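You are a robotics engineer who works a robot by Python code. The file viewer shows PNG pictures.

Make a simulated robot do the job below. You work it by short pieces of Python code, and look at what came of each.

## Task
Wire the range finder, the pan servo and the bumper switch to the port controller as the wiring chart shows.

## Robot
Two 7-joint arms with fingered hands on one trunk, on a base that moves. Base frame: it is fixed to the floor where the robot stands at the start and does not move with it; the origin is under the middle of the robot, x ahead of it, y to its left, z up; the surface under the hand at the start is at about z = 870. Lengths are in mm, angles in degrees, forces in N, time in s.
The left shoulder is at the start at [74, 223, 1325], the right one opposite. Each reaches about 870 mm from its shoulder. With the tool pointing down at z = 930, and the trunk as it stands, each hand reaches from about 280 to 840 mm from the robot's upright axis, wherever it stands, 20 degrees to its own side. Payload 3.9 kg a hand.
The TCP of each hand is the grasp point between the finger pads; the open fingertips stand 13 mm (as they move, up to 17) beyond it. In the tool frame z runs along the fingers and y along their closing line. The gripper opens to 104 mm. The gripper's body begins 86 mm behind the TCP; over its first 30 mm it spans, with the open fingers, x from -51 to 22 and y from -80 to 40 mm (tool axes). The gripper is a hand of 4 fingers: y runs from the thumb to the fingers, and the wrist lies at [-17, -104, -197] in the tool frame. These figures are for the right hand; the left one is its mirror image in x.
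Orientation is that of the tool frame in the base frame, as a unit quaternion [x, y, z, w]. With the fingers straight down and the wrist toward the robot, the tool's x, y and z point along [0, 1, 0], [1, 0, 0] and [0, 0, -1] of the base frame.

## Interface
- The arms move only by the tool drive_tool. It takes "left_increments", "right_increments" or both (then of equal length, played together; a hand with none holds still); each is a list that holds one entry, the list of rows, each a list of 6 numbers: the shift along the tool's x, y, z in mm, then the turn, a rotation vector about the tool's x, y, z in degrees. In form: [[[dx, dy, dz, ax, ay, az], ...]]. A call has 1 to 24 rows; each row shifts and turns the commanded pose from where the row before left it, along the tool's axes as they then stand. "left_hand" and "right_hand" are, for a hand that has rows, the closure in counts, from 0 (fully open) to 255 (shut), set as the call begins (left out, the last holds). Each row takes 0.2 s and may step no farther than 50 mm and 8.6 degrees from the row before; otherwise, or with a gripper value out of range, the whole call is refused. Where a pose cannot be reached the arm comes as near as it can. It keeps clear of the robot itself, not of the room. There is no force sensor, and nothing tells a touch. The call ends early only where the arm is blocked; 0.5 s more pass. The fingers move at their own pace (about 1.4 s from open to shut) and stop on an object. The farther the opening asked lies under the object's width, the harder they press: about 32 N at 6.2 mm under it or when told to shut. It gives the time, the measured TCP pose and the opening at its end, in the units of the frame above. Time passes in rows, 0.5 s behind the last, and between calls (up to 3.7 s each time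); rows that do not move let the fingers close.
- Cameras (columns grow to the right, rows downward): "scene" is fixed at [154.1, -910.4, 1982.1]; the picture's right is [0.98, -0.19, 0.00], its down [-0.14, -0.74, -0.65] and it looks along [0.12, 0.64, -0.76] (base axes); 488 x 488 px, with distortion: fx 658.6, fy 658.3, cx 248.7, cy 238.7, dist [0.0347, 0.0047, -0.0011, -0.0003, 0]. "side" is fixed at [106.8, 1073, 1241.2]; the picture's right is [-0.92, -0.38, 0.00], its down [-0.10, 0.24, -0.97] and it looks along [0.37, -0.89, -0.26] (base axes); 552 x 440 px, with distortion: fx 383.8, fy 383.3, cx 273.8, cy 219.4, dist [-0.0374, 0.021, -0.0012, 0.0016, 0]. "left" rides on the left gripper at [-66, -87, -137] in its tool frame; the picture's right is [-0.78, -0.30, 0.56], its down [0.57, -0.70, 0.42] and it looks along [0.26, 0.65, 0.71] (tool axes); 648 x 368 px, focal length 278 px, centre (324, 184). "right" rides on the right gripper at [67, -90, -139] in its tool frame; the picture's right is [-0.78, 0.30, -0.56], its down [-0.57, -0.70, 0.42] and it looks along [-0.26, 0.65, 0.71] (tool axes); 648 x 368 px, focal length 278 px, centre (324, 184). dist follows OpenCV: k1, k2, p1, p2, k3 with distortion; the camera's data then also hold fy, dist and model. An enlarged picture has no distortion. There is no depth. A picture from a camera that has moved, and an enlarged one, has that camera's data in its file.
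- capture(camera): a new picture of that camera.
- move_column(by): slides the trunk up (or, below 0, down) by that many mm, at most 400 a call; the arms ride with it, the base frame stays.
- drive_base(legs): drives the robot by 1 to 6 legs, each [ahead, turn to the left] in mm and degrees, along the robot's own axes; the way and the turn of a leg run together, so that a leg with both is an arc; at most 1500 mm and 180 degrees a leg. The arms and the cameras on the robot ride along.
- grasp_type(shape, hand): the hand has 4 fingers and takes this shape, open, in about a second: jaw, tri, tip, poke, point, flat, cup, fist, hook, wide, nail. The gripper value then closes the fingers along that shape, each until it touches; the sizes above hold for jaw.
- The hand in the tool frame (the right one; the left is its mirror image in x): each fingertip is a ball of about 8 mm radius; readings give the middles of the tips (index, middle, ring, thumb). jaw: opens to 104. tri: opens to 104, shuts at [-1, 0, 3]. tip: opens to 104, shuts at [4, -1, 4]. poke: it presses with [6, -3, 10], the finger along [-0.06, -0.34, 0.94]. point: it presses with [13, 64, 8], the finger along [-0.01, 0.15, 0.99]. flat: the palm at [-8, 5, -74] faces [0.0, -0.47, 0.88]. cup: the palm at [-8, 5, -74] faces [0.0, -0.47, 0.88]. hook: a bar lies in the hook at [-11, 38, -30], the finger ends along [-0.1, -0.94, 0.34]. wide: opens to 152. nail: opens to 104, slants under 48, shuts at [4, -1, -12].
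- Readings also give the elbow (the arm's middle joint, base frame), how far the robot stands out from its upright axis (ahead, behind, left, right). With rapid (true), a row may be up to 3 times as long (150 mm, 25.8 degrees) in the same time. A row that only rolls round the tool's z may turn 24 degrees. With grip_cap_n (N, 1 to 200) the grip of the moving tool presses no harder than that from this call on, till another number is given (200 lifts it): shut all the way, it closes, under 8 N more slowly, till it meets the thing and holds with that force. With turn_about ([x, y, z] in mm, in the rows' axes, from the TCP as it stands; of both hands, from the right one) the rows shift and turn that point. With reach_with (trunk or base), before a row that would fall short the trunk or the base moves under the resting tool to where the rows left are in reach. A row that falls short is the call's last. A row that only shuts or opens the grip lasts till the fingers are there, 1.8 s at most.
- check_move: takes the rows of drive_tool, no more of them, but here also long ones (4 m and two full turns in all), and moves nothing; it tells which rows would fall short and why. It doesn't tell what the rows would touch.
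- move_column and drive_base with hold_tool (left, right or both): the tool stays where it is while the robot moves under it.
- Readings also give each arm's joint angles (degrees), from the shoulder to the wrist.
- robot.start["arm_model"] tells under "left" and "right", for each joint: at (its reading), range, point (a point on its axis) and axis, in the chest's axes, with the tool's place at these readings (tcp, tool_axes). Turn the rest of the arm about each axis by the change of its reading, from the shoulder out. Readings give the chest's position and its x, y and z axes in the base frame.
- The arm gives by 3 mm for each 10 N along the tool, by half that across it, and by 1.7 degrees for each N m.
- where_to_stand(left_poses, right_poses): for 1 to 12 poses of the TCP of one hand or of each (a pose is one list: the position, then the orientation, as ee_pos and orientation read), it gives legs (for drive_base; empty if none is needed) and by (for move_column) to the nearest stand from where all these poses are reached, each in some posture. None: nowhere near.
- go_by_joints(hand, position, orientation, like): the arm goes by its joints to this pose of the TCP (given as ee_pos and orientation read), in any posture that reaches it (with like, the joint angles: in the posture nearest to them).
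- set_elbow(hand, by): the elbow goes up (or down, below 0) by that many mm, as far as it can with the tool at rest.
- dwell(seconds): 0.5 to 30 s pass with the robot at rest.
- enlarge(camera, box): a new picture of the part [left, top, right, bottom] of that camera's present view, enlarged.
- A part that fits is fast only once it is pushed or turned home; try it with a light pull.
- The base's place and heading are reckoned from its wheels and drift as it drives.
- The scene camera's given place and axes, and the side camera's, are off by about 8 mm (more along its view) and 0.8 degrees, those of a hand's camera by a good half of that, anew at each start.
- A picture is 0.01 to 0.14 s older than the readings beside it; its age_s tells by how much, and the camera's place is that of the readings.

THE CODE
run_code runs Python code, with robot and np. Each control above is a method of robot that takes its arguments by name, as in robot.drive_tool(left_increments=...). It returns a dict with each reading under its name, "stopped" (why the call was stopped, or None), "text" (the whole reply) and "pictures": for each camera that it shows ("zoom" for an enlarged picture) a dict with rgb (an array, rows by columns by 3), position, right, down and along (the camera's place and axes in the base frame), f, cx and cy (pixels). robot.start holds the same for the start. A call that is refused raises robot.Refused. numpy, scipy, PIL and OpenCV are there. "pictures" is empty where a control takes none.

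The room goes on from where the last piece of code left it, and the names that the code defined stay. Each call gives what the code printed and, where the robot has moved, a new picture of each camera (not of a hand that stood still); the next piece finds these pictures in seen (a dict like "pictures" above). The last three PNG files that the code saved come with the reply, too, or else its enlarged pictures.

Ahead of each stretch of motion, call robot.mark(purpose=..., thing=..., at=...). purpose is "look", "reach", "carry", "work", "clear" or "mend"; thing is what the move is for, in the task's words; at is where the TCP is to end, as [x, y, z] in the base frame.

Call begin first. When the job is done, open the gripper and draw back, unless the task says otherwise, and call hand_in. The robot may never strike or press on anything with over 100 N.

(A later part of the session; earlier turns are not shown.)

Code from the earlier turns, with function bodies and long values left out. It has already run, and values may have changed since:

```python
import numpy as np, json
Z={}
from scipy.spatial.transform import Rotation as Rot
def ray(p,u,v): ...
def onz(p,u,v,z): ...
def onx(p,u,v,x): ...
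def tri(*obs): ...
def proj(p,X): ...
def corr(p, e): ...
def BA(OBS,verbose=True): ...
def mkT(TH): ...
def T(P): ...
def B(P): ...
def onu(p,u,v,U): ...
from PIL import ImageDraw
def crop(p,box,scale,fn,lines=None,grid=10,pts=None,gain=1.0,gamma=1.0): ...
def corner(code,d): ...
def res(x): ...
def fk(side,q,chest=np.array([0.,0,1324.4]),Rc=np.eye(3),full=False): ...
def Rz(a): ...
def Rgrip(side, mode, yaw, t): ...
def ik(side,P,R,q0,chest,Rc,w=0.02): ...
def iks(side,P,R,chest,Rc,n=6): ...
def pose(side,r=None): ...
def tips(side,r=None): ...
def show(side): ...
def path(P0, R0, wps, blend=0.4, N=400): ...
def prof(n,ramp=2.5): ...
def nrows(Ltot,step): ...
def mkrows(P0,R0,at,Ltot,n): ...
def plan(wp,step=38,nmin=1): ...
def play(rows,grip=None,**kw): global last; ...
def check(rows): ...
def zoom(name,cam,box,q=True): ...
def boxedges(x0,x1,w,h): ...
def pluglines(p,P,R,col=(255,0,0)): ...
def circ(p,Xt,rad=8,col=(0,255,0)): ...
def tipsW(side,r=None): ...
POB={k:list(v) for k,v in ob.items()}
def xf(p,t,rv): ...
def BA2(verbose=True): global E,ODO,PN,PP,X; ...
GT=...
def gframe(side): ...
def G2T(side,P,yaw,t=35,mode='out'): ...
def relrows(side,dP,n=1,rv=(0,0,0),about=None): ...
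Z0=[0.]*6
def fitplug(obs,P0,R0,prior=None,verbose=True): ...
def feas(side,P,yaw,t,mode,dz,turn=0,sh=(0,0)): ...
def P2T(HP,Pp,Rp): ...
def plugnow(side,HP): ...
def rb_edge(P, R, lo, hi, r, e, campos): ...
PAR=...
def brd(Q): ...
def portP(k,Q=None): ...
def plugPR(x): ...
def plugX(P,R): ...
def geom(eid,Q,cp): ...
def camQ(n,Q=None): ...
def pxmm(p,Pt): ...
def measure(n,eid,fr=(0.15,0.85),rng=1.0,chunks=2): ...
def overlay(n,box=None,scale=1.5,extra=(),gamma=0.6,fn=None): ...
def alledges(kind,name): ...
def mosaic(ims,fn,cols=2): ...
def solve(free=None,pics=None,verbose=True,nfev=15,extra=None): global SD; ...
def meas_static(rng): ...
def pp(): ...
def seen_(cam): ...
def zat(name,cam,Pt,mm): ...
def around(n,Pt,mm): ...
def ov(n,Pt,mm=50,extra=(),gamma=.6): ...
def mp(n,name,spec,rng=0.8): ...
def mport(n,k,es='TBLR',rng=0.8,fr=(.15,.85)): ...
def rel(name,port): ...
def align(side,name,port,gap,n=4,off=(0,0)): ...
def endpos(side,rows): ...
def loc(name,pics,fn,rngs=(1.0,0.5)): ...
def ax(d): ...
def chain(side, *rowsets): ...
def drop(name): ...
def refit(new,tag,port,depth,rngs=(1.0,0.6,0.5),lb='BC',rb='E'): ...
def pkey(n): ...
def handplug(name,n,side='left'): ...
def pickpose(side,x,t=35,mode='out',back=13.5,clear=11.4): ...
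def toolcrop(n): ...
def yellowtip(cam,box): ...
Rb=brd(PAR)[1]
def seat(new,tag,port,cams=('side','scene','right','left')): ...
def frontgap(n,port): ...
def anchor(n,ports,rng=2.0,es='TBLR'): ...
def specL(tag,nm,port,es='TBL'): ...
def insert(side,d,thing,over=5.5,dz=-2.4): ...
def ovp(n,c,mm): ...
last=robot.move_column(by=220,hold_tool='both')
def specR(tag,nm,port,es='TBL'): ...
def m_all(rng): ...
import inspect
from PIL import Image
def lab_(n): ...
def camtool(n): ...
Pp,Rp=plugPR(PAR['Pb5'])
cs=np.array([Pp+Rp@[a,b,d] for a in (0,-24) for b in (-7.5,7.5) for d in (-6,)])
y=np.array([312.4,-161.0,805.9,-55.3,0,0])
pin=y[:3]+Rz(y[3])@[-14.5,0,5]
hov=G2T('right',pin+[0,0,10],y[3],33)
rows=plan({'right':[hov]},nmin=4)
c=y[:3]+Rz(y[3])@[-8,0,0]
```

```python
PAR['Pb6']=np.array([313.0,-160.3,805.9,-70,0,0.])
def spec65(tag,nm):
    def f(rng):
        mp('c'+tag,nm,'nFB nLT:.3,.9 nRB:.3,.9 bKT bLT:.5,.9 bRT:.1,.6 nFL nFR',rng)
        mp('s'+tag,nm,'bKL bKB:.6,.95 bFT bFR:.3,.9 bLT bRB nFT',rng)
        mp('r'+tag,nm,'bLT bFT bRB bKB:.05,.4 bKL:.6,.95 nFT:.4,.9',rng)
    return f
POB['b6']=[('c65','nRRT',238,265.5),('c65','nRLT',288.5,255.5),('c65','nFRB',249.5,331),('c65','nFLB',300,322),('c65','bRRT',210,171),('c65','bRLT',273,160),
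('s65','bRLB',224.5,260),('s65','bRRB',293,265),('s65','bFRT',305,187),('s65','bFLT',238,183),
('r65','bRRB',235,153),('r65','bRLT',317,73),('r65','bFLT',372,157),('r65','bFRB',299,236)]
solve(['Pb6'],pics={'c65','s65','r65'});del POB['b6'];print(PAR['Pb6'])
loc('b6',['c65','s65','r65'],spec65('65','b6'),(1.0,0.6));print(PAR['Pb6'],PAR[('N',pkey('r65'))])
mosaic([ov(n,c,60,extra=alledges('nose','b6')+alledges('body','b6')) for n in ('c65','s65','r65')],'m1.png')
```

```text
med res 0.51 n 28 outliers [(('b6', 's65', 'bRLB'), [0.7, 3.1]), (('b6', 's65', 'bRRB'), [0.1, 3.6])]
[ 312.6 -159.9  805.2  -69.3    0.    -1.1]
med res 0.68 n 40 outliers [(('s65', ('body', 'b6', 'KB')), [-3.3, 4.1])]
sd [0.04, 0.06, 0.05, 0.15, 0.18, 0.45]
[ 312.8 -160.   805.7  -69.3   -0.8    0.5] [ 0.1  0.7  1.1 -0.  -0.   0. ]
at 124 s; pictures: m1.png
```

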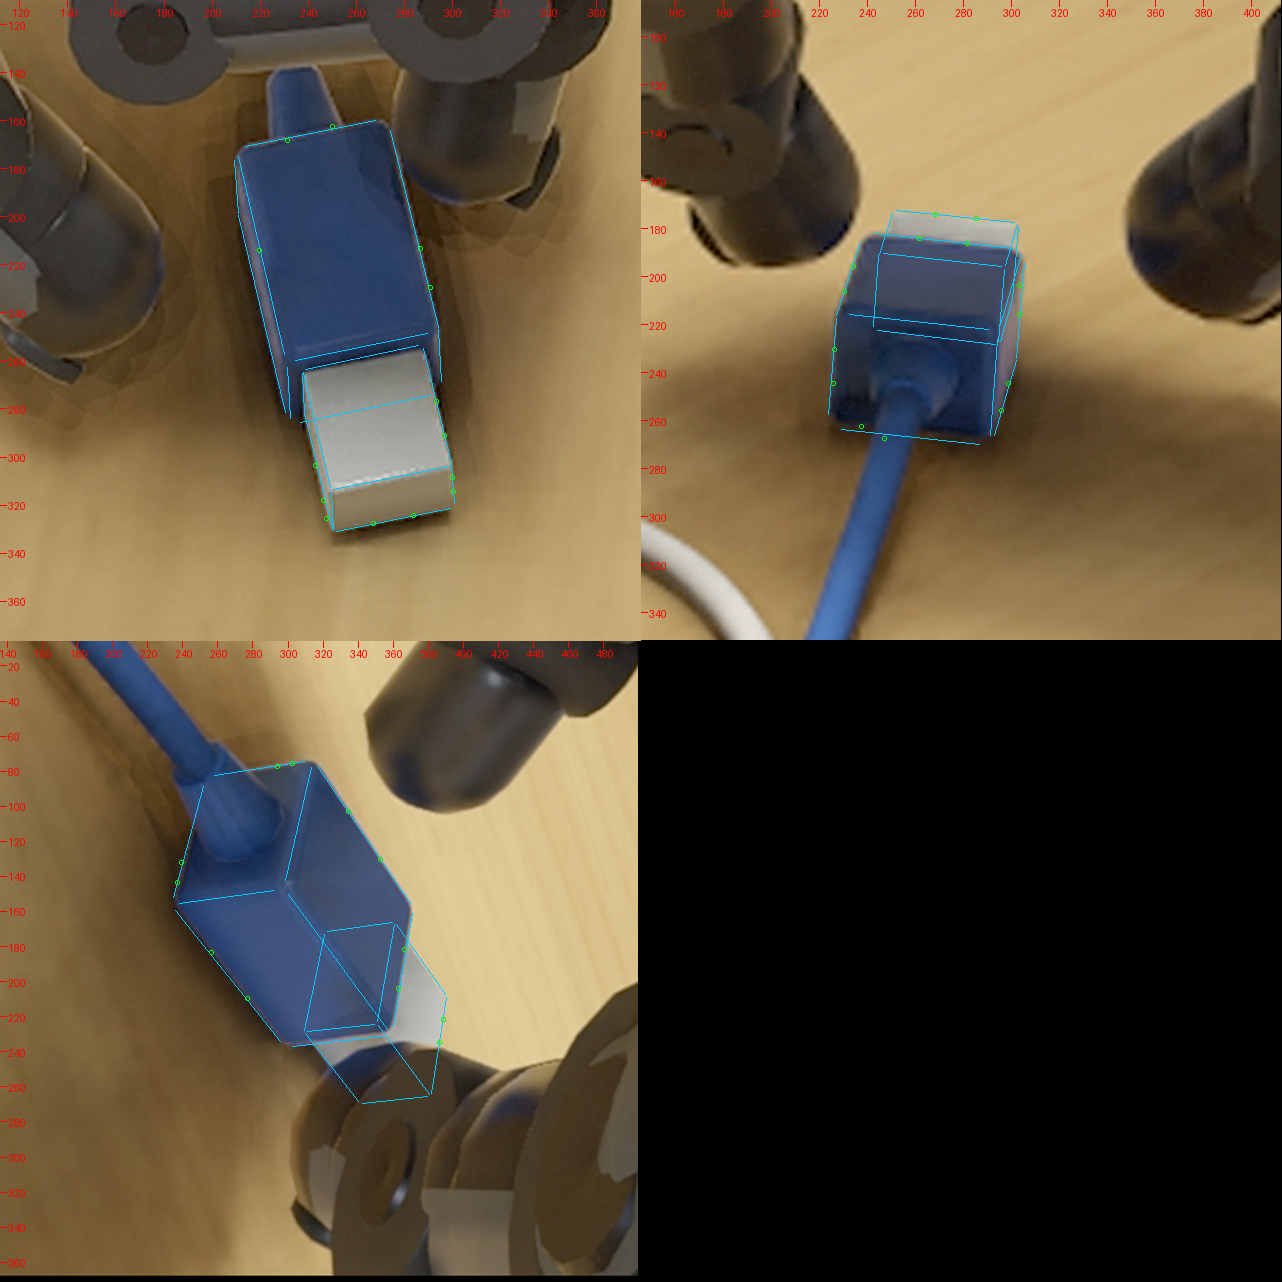

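```python
P,R=pose('right');pc=seen['right'];RTm=np.array([T(np.eye(3)[i]*1000)-T(np.zeros(3)) for i in range(3)]).T/1000
def camPR(p): return T(np.array(p['position'])),RTm@np.array([p['right'],p['down'],p['along']]).T
Pc,Rc=camPR(pc);Hc=(Rc.T@(P-Pc),Rc.T@R)
def toolfrom(n,corrN=True):
    Pc,Rc=camPR(Z[n]);Pt=Pc+Rc@Hc[0];Rt=Rc@Hc[1]
    if corrN and ('N',pkey(n)) in PAR: Pt=Pt+RTm@PAR[('N',pkey(n))][:3]
    return Pt,Rt
def fitN(n,nm,spec):
    PAR[('N',pkey(n))]=np.zeros(6)
    for g in (1.5,0.8):
        mp(n,nm,spec,g);solve([('N',pkey(n))],pics={n},verbose=False)
    return PAR[('N',pkey(n))]
print('N51',fitN('r51','b2','bLT bFT:.1,.7 bRB:.05,.7 bKB:.05,.4 bKL:.6,.95 nFT:.4,.9'))
print('N62',fitN('r62','b4','bLT bFT:.1,.7 bRB:.05,.7 bKB:.05,.4 bKL:.6,.95 nFT:.4,.9'))
o,G=gframe('right')
for n in ('r51','r52','r62','r63','r65'):
    Pt,Rt=toolfrom(n);print(n,'pinch',(Pt+Rt@o).round(2),'tips open',(Pt+Rt@[9.3,20,5.2])[2].round(2),(Pt+Rt@[0.5,-21.9,3.0])[2].round(2),'contact',(Pt+Rt@GT['right'][0])[2].round(2),(Pt+Rt@GT['right'][1])[2].round(2))
```

```text
N51 [ 0.6  0.5 -0.1  0.  -0.1 -0. ]
N62 [ 0.4  0.7  0.7 -0.  -0.   0. ]
r51 pinch [ 308.6 -278.1  814.2] tips open 813.41 812.24 contact 814.26 814.22
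r52 pinch [ 309.6 -278.9  811.4] tips open 810.58 809.44 contact 811.44 811.41
r62 pinch [ 310.3 -144.4  821.2] tips open 820.52 819.04 contact 821.27 821.13
r63 pinch [ 310.9 -144.4  814.5] tips open 813.81 812.29 contact 814.55 814.38
r65 pinch [ 303.  -148.   821.5] tips open 820.67 819.39 contact 821.46 821.43
at 124 s; pictures: none, as the robot has not moved
```

```python
y=PAR['Pb6'].copy();y[2]=805.8;y[4:]=0
Nof=toolfrom('r65')[0]-pose('right')[0];print(Nof)
pin=y[:3]+Rz(y[3])@[-14.5,0,0];pin[2]=812.1
tg=G2T('right',pin-Nof,y[3],33);up=(tg[0]+[0,0,7],tg[1])
robot.mark(purpose='mend',thing='loose plug of the blue lead',at=B(tg[0]).tolist())
rows=plan({'right':[up,tg]},nmin=5);check(rows)
play(rows,grip={'right':208});print(tipsW('right')[[0,3]])
zat('c66','scene',c,110);zat('s66','side',c,75);zat('r66','right',c,60)
print('N66',fitN('r66','b6','bLT bFT:.1,.7 bRB:.05,.5 bKB:.05,.4 bKL:.6,.95 nFT:.4,.9'))
Pt,Rt=toolfrom('r66');Pp,Rp=plugPR(y);print('pinch',Pt+Rt@o,'tips rel plug',(Pt+tips('right')[[0,3]]@Rt.T-Pp)@Rp)
mosaic([ov(n,c,60,extra=alledges('nose','b6')+alledges('body','b6')) for n in ('c66','s66','r66')],'m1.png')
```

```text
[-0.1  0.7  1.1]
5 rows: every row is in reach
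right fingertips at the last pose, as now bent (base frame): [[263.0, -244.0, 810.0], [234.0, -227.0, 859.0], [226.0, -238.0, 875.0], [223.0, -241.0, 810.0]]
right P [ 309.2 -149.8  817.2] w 18.4 tips [8.4, 15.7, 3.5] [-1.1, -17.4, 2.4] q [-18.7, 18.8, -54.2, 75.1, -74.3, -59.5, 83.3] stop None chest [0.4, 1.0, 1443.8]
[[ 325.2 -142.5  812.8]
 [ 292.7 -154.   812.6]]
N66 [-0.8 -0.3  1.1 -0.1 -0.  -0. ]
pinch [ 309.  -147.2  812. ] tips rel plug [[-12.7  18.7   6.6]
 [-13.3 -15.7   6.2]]
at 126 s; pictures: scene, right, side, m1.png
```

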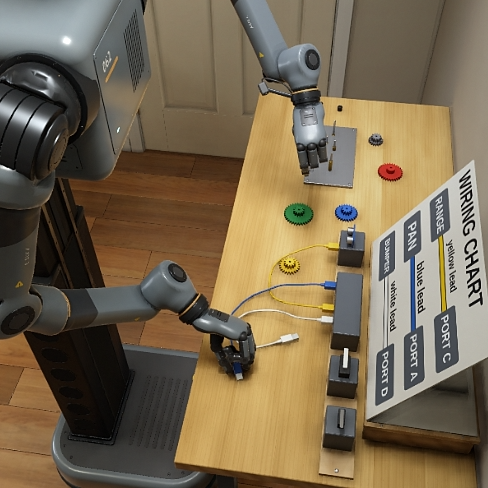

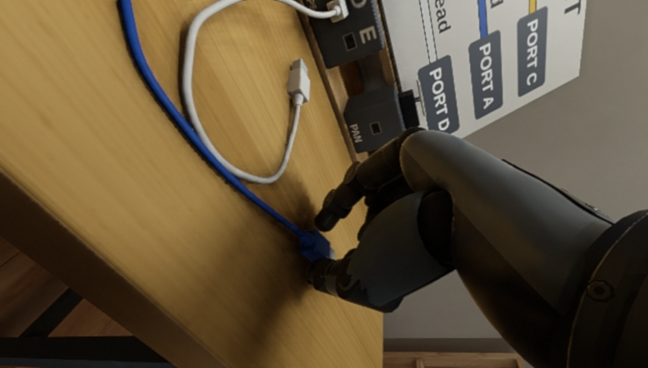

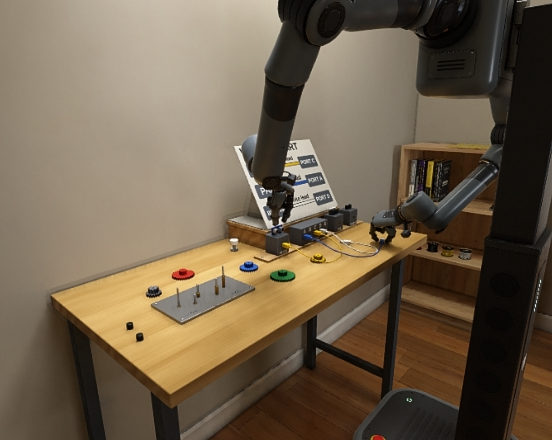

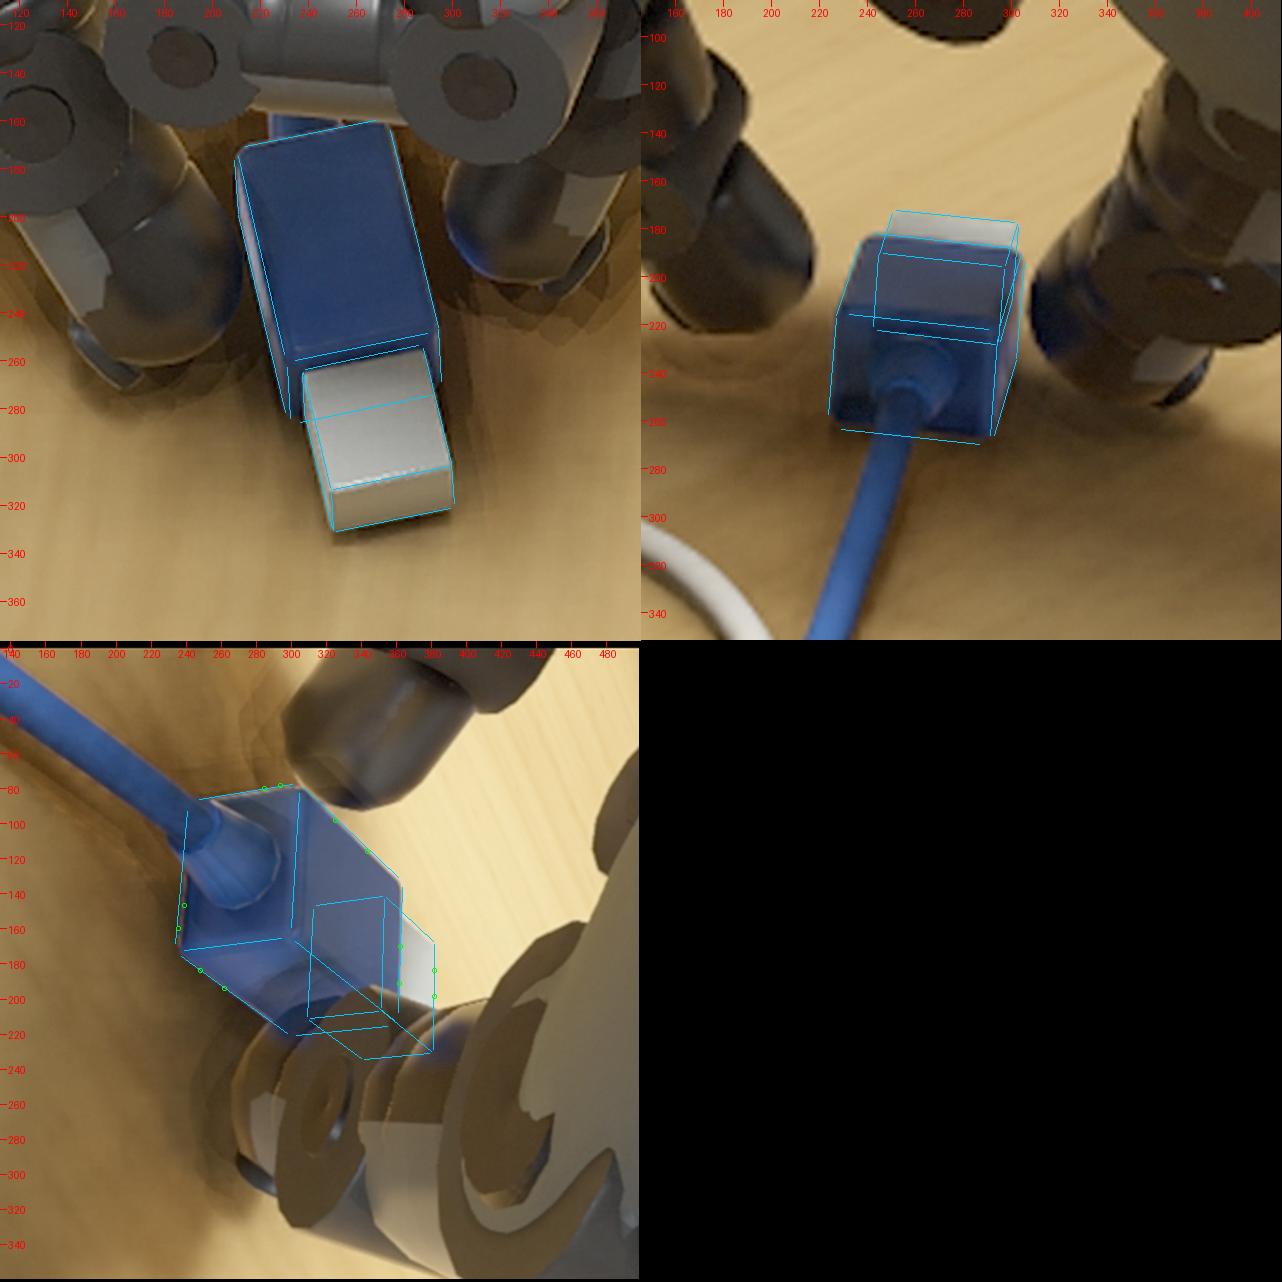

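```python
dP=Rz(y[3])@[-1.2,-1.3,-1.3]
robot.mark(purpose='mend',thing='loose plug of the blue lead',at=B(pose('right')[0]+dP).tolist())
play({'right':relrows('right',dP,1)});print(tipsW('right')[[0,3]])
play({'right':[Z0]*2},grip={'right':255},grip_cap_n=20);print(tipsW('right')[[0,3]])
zat('c67','scene',c,110);zat('s67','side',c,75);zat('r67','right',c,60)
mosaic([ov(n,c,60,extra=alledges('nose','b6')+alledges('body','b6')) for n in ('c67','s67','r67')],'m1.png')
```

```text
right P [ 307.9 -149.3  816.2] w 19.8 tips [8.4, 15.7, 3.5] [-0.9, -16.5, 1.4] q [-18.7, 18.8, -54.3, 74.9, -74.3, -59.6, 83.3] stop None chest [0.2, 0.8, 1443.7]
[[ 323.9 -142.   811.8]
 [ 292.1 -152.8  812.5]]
right P [ 308.7 -150.8  815. ] w 8.9 tips [7.8, 10.1, 4.0] [-4.8, -11.8, 2.0] q [-18.7, 18.6, -54.3, 74.6, -74.5, -59.7, 83.7] stop None chest [0.4, 0.9, 1443.7]
[[ 319.4 -144.9  809.5]
 [ 297.6 -157.3  813.6]]
at 128 s; pictures: scene, right, side, m1.png
```

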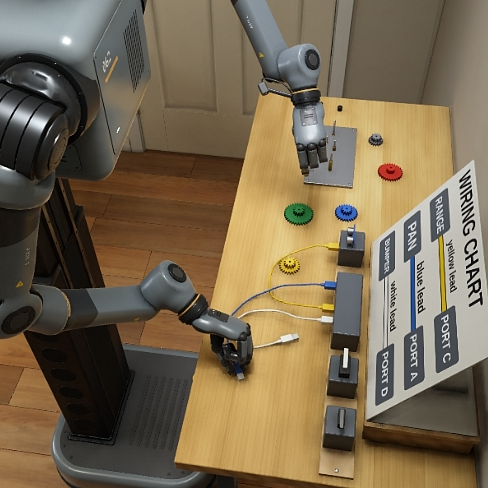

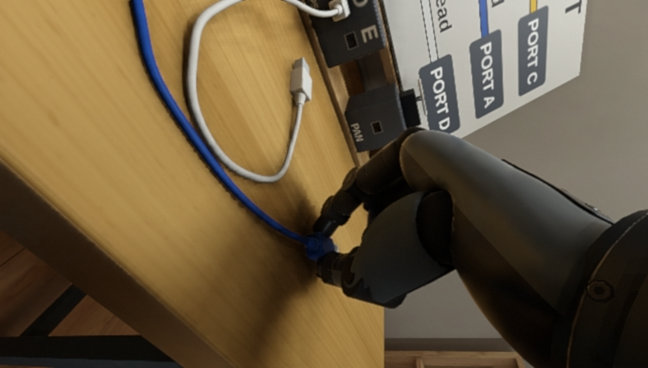

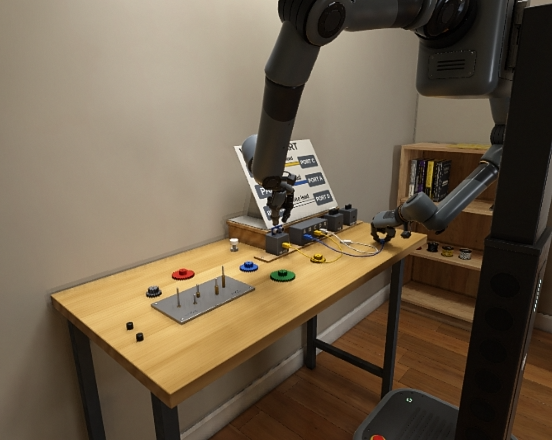

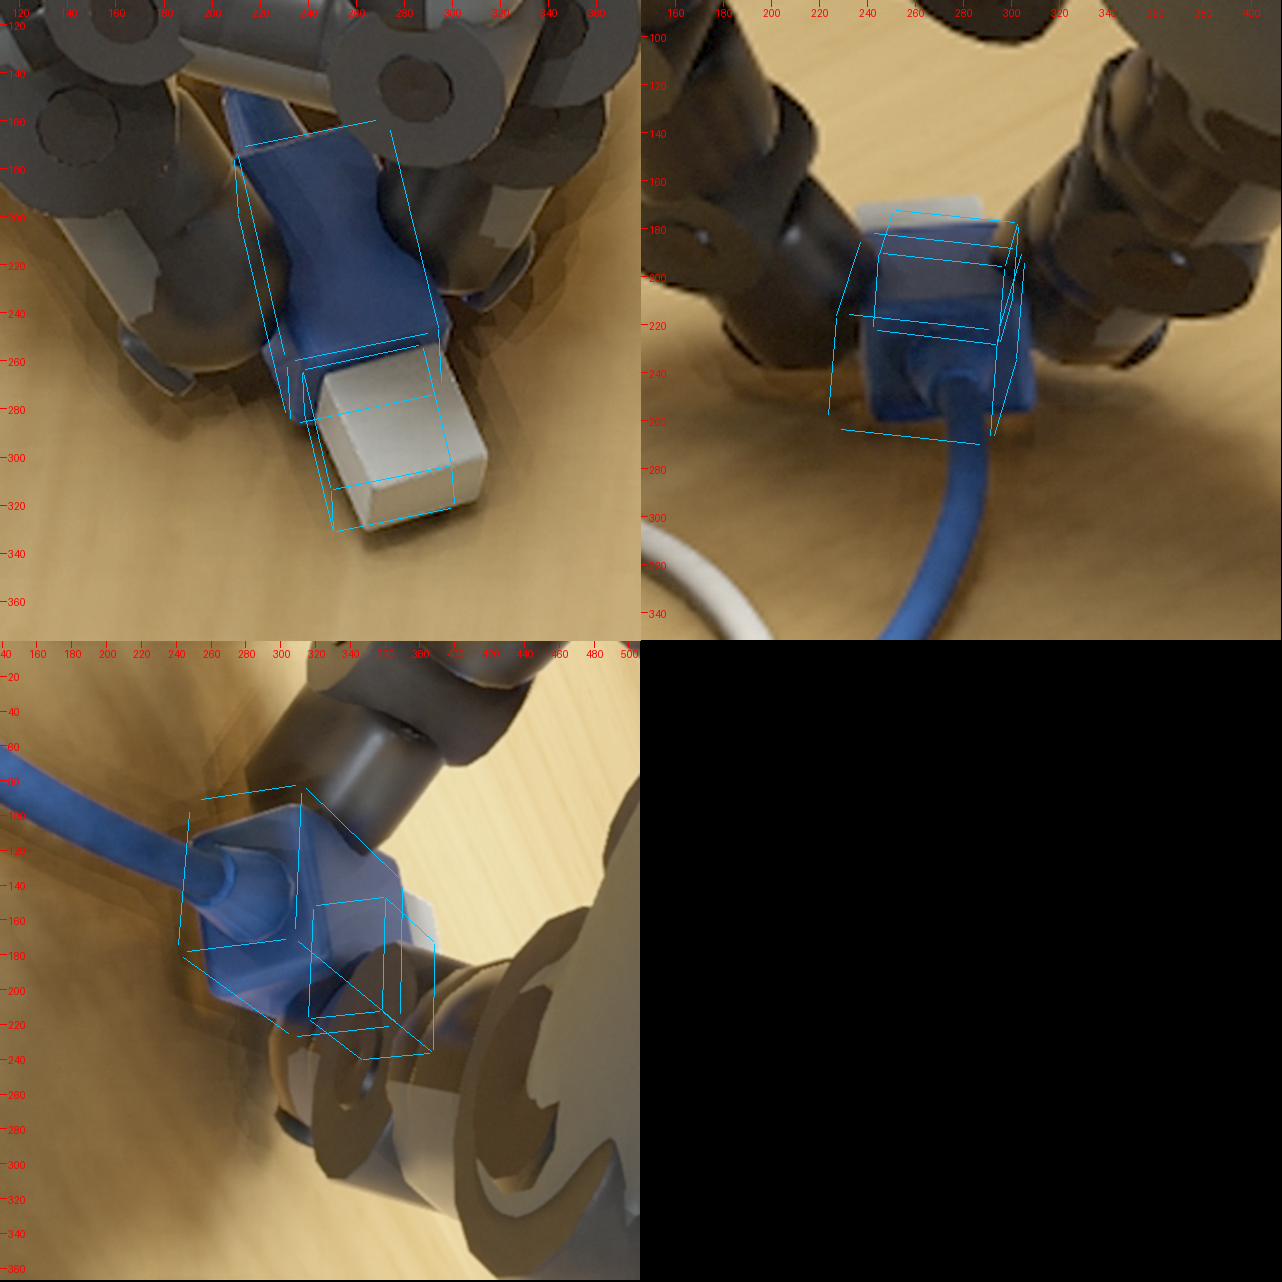

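```python
def pk(px,py,x0,X0,y0,Y0,s): return (x0+(px-X0)/s,y0+(py-Y0)/s)
cc=lambda px,py:pk(px,py,120,21,120,25,2.398)
ss=lambda px,py:pk(px,py,160,676,100,37,2.398)
rr=lambda px,py:pk(px,py,160,38,20,676,1.742)
PAR['Pb7']=np.array([313.5,-159.8,806.5,-58,0,-10.])
POB['b7']=[('c67','nRRT',*cc(324,376)),('c67','nRLT',*cc(441,349)),('c67','nFLT',*cc(487,453)),('c67','nFLB',*cc(477,499)),('c67','nFRB',*cc(366,530)),('c67','nFRT',*cc(373,487)),
('s67','bRLB',*ss(870,422)),('s67','bRRB',*ss(1034,411)),('s67','nFLT',*ss(855,205)),('s67','nFRT',*ss(981,196)),
('r67','bRLT',*rr(299,802)),('r67','bRLB',*rr(190,840)),('r67','bRRB',*rr(213,998)),('r67','bFLT',*rr(399,863))]
solve(['Pb7'],pics={'c67','s67','r67'});del POB['b7'];print(PAR['Pb7'])
def f(rng):
    mp('c67','b7','nFB nLT:.3,.9 nRB:.3,.9 nFL nFT',rng);mp('s67','b7','bKL:.1,.5 bKB:.05,.35 nFT',rng);mp('r67','b7','bLT:.7,.95 bFT:.65,.95 bKL:.1,.9 bRB:.05,.4 bKB:.05,.4',rng)
loc('b7',['c67','s67','r67'],f,(0.8,0.5));print(PAR['Pb7'],PAR[('N',pkey('r67'))])
Pp,Rp=plugPR(PAR['Pb7']);print((tipsW('right')[[0,3]]-Pp)@Rp)
mosaic([ov(n,c,60,extra=alledges('nose','b7')+alledges('body','b7')) for n in ('c67','s67','r67')],'m1.png')
```

```text
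med res 0.43 n 28 outliers []
[ 314.  -160.2  806.9  -60.5   -0.3   -9.7]
med res 0.32 n 26 outliers []
sd [0.05, 0.07, 0.06, 0.27, 0.24, 0.79]
[ 314.2 -160.5  807.1  -60.3    0.2   -9.2] [ 0.1 -0.8  0.3 -0.  -0.  -0. ]
[[-11.   11.7   4.3]
 [-11.  -13.6   4.4]]
at 128 s; pictures: m1.png
```

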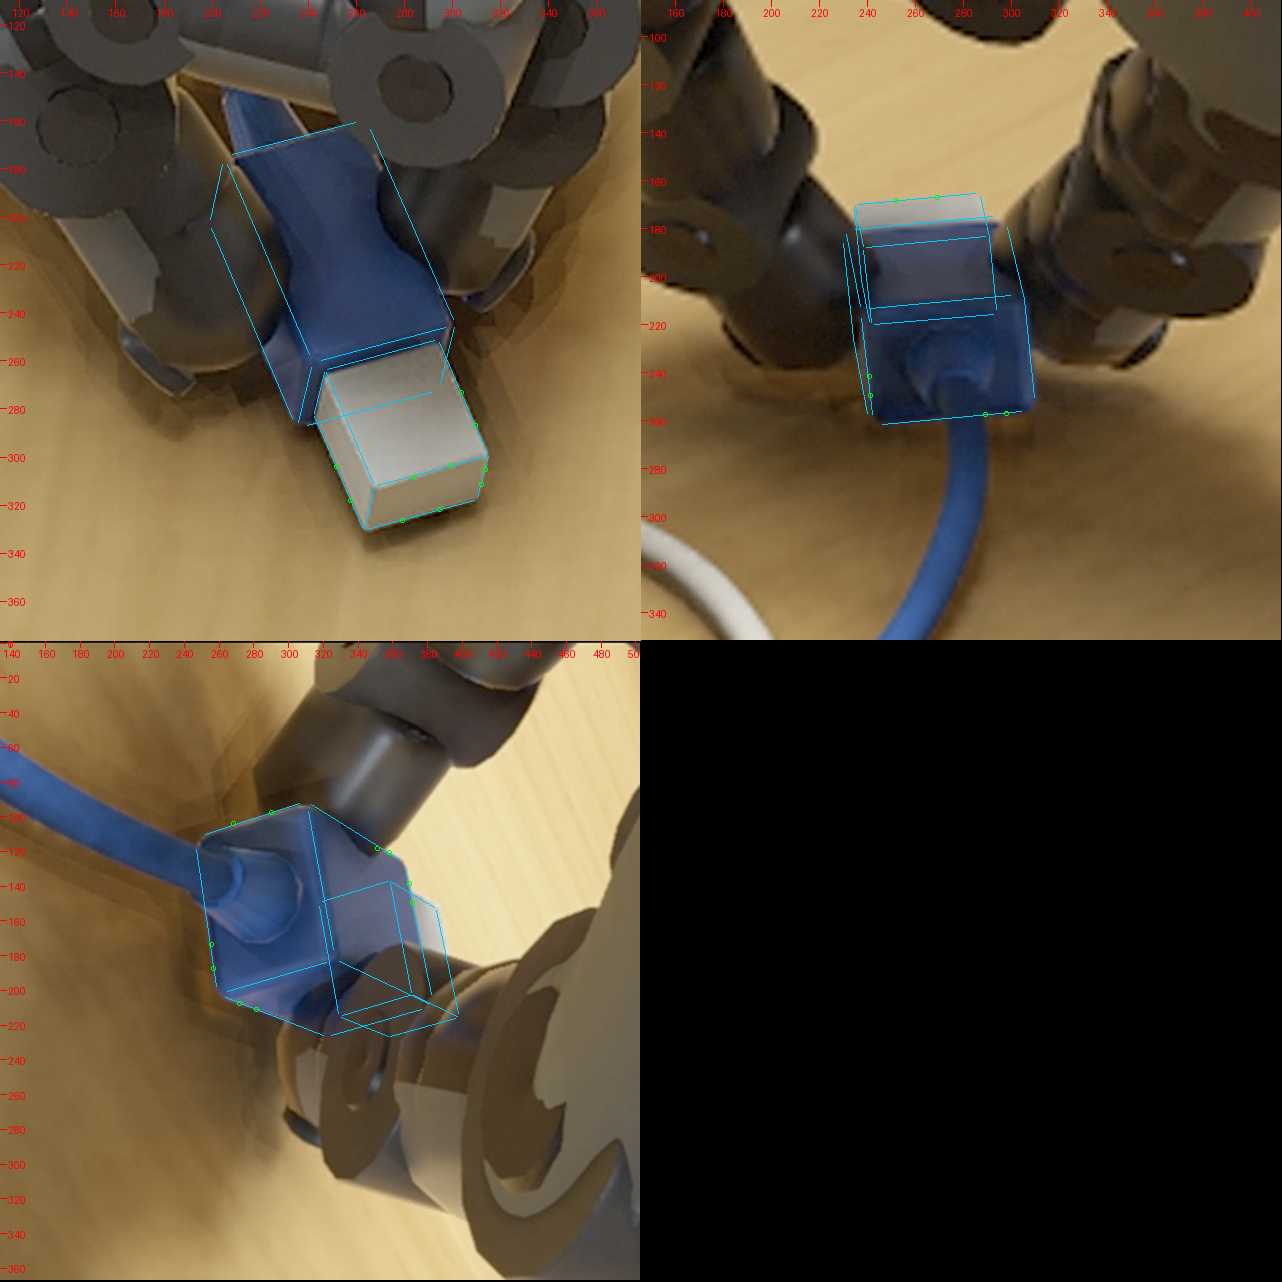

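```python
for k in ('Xk','kn','Xc','cp','Xn','Xh','mm_','camT','Pk','Rk'):
    print(k,globals()[k])
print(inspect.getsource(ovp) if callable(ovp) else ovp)
print(PAR['xPAN'],PAR['xBUMP'],PAR['xCTRL'],PAR['brd'])
print({k:np.round(v,1) for k,v in PAR.items() if isinstance(k,str) and k.startswith('X')})
P,R=pose('right');Pp,Rp=plugPR(PAR['Pb7']);HR=(R.T@(Pp-P),R.T@Rp)
Pf,Rf=P2T(HR,portP('PAN'),Rb);print(Pf,Rf,Pf+tips('right')@Rf.T)
print(tips('right'))
```

```text
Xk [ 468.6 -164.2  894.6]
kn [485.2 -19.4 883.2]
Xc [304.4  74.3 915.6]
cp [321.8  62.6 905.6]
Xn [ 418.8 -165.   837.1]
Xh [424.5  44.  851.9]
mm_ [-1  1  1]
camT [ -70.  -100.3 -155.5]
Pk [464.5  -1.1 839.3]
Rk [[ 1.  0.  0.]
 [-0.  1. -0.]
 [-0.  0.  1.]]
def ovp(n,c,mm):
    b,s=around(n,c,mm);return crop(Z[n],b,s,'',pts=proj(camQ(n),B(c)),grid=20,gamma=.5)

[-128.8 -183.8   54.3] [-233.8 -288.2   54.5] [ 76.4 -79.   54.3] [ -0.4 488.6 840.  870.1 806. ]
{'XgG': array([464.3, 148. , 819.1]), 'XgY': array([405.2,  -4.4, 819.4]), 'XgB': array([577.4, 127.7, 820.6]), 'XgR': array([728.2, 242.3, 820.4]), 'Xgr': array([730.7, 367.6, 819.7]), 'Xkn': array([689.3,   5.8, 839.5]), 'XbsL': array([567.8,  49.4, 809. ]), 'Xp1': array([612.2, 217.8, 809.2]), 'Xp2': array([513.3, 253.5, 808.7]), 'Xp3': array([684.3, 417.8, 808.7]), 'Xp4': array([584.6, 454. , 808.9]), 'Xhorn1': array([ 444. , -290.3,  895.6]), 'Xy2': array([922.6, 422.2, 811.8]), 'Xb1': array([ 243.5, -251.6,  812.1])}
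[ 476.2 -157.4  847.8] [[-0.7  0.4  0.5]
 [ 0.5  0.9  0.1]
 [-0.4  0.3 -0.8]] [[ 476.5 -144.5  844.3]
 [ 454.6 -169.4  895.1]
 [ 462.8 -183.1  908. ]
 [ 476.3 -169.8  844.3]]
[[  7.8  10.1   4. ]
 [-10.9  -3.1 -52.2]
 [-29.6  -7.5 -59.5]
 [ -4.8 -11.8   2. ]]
at 128 s; pictures: none, as the robot has not moved
```

```python
ch=np.array([312,-160,850.])
zat('c68','scene',ch,150);zat('s68','side',ch,150);zat('l68','left',ch,150)
cs_=np.array([505,-156,880.])
zat('c69','scene',cs_,130);zat('s69','side',cs_,110)
def grid(n,k=2,g=.55):
    im=Image.fromarray((255*(Z[n]['rgb']/255.)**g).astype(np.uint8));W,H=im.size;im=im.resize((int(W*k),int(H*k)),Image.BICUBIC);d=ImageDraw.Draw(im)
    for x in range(0,W,40): d.line([(x*k,0),(x*k,6)],fill='red');d.text((x*k+2,6),str(x),fill='red')
    for x in range(0,H,40): d.line([(0,x*k),(6,x*k)],fill='red');d.text((8,x*k),str(x),fill='red')
    return im
def dots(n,Ps,k=1.5,r=0,im=None):
    im=im or grid(n,k);d=ImageDraw.Draw(im);p=camQ(n)
    for i,Pt in enumerate(Ps):
        u,v=proj(p,B(Pt))[0]*k;rr_=max(2,r*pxmm(p,Pt)*k);d.ellipse([u-rr_,v-rr_,u+rr_,v+rr_],outline='lime');d.text((u+3,v),str(i),fill='lime')
    return im
mosaic([dots(n,tipsW('right'),1.5,8) for n in ('c68','s68','l68')],'m1.png')
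mosaic([grid(n,1.5) for n in ('c69','s69')],'m2.png')
```

```text
at 128 s; pictures: m1.png, m2.png
```

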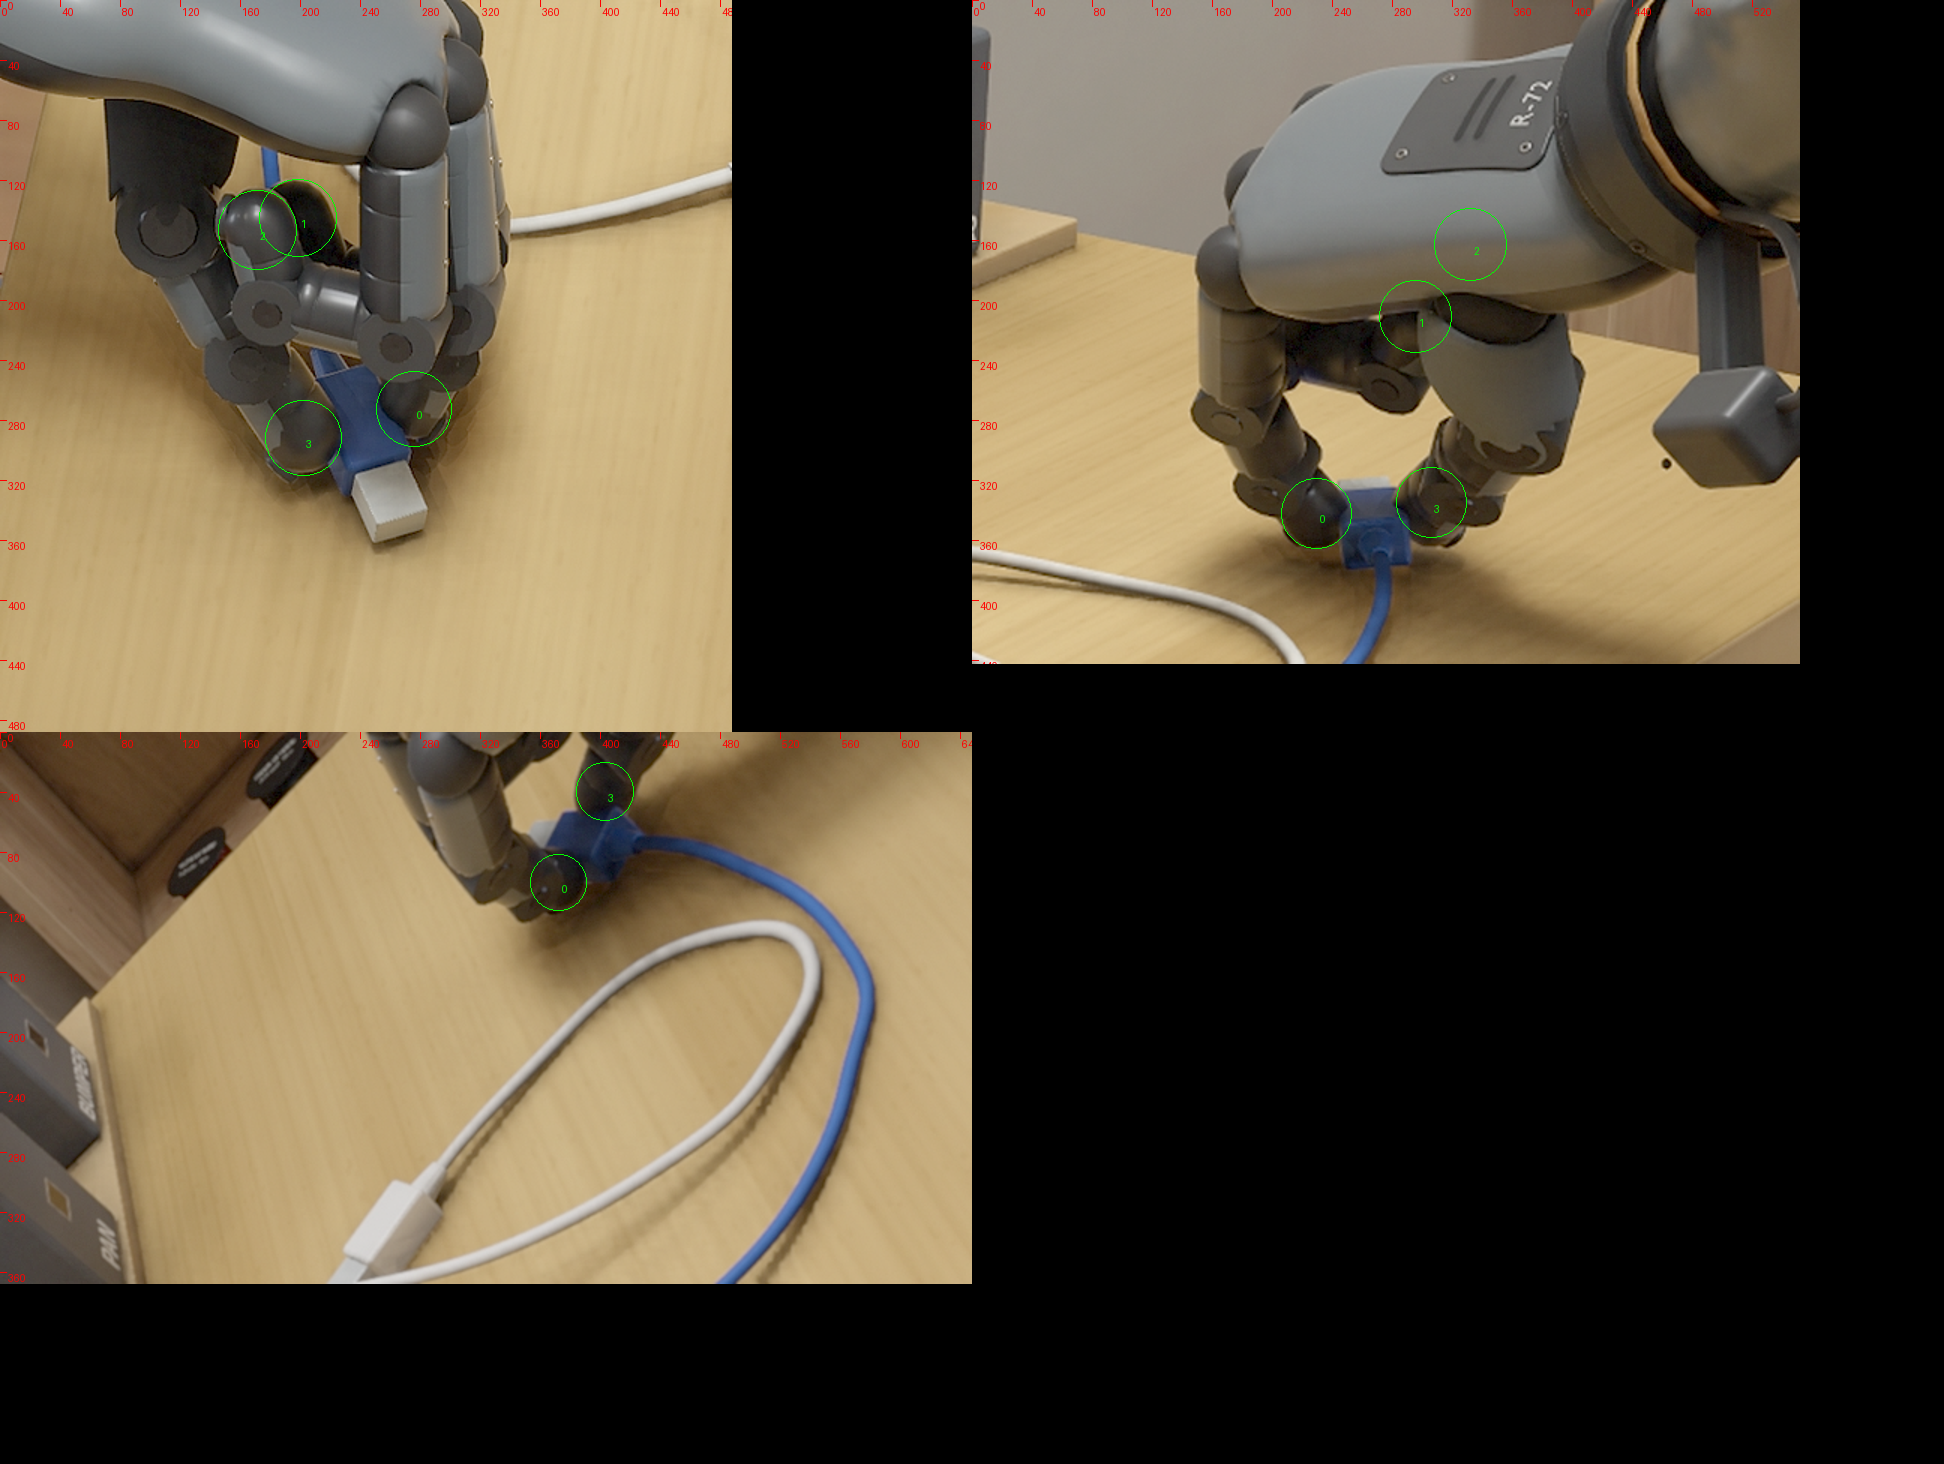

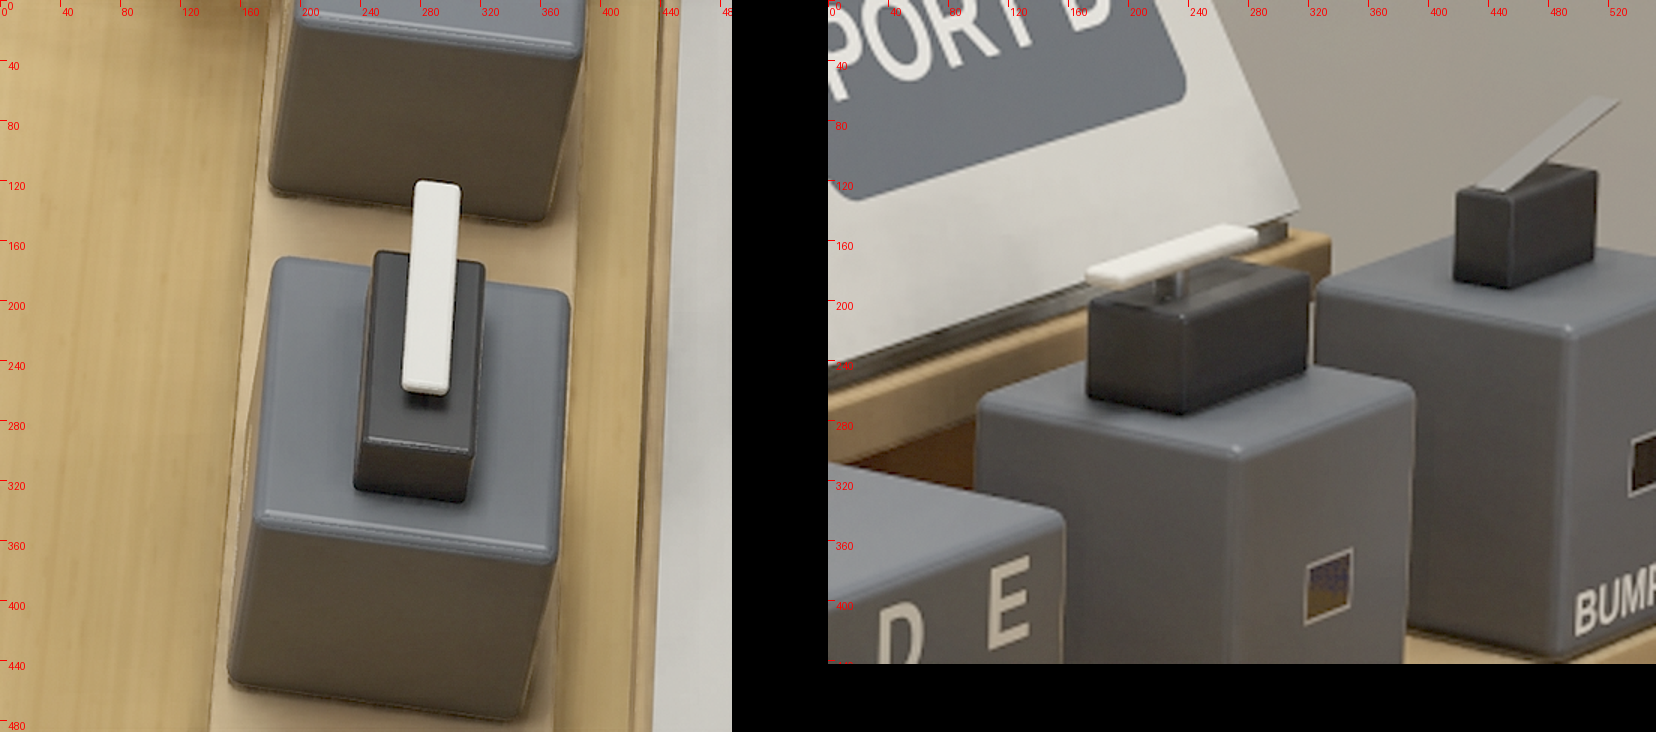

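```python
def rayT(n,u,v):
    p=camQ(n);d=np.array(p['along'])+np.array(p['right'])*(u-p['cx'])/p['f']+np.array(p['down'])*(v-p['cy'])/p['f']
    return T(np.array(p['position'])),RTm@d
def ontoolx(n,u,v,x):
    O,d=rayT(n,u,v);o_=R.T@(O-P);dd=R.T@d;return o_+dd*(x-o_[0])/dd[0]
def triT(obs):
    A=np.zeros((3,3));b=np.zeros(3)
    for n,u,v in obs:
        O,d=rayT(n,u,v);d/=np.linalg.norm(d);M=np.eye(3)-np.outer(d,d);A+=M;b+=M@O
    return np.linalg.solve(A,b)
P,R=pose('right')
KN={'ringPIP':ontoolx('c68',264,232,-42),'ringDIP':ontoolx('c68',178,208,-39),'ringMCP':ontoolx('c68',272,84,-36),'midPIP':ontoolx('c68',305,212,-18.5)}
print(KN)
print('servo front top L',triT([('c69',249,168),('s69',236,211)]),'front top R',triT([('c69',242,292),('s69',319,182)]),'horn',triT([('c69',276,121),('s69',186,186)]),triT([('c69',268,257),('s69',286,156)]))
def knuck(Pf,Rf):
    for k,v in KN.items():
        ph=np.linspace(0,2*np.pi,73);pts=np.concatenate([v+np.c_[np.full(73,dx),8.7*np.cos(ph),8.7*np.sin(ph)] for dx in ((0,15) if 'MCP' not in k else (-4,4))]);W=Pf+pts@Rf.T
        i=W[:,0].argmax();j=W[:,2].argmin();over=W[W[:,0]>487.5]
        print(k,'front',W[i],'low',W[j],'lowest past the face',over[:,2].min().round(1) if len(over) else None)
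knuck(Pf,Rf)
```

```text
{'ringPIP': array([-42. ,  19.6, -36.6]), 'ringDIP': array([-39. ,  -6.3, -45.6]), 'ringMCP': array([-36. ,  28.7, -82.8]), 'midPIP': array([-18.5,  28.3, -30.1])}
servo front top L [ 505.3 -137.4  887.5] front top R [ 505.3 -175.3  887.8] horn [ 511.9 -125.9  894.8] [ 511.  -168.3  895.1]
ringPIP front [ 500.8 -159.5  899. ] low [ 487.1 -158.8  888.9] lowest past the face 889.0
ringDIP front [ 483.6 -181.   896.7] low [ 470.  -180.2  886.5] lowest past the face None
ringMCP front [ 477.6 -154.1  939.7] low [ 469.1 -156.8  932.7] lowest past the face None
midPIP front [ 490.2 -139.7  886.1] low [ 476.6 -138.9  876. ] lowest past the face 882.6
at 128 s; pictures: none, as the robot has not moved
```

```python
P,R=pose('right')
goal=P2T(HR,portP('PAN')+ax(-PAR['pd'][0]-14)+[0,0,1],Rb)
midp=P2T(HR,np.array([375,-163,846.]),Rz(-22)@Rot.from_euler('x',-3,degrees=True).as_matrix())
wp=[(P+[3,-2,24],R),midp,goal]
rows=plan({'right':wp},step=26);check(rows)
robot.mark(purpose='carry',thing='blue lead to the pan servo',at=B(goal[0]).tolist())
play(rows);print('out of reach' in last['text'])
PAR['Pn1']=plugX(*plugnow('right',HR));c=PAR['Pn1'][:3]+[8,0,0]
zat('s70','side',c,75);zat('c70','scene',c,110);zat('r70','right',c-[18,0,0],50);zat('l70','left',c,80)
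mosaic([ov(n,c,60,extra=alledges('nose','n1')+alledges('body','n1')+alledges('port','PAN')) for n in ('s70','c70','r70','l70')],'m1.png')
```

```text
17 rows: every row is in reach
right fingertips at the last pose, as now bent (base frame): [[377.0, -283.0, 844.0], [348.0, -300.0, 895.0], [352.0, -315.0, 908.0], [368.0, -307.0, 844.0]]
right P [ 450.  -155.9  847. ] w 9.6 tips [7.3, 11.0, 4.4] [-1.5, -13.6, 2.6] q [26.3, 51.1, -83.6, 71.9, -120.5, -25.7, 149.3] stop None chest [0.5, 0.7, 1443.8]
False
at 132 s; pictures: scene, right, side, m1.png
```

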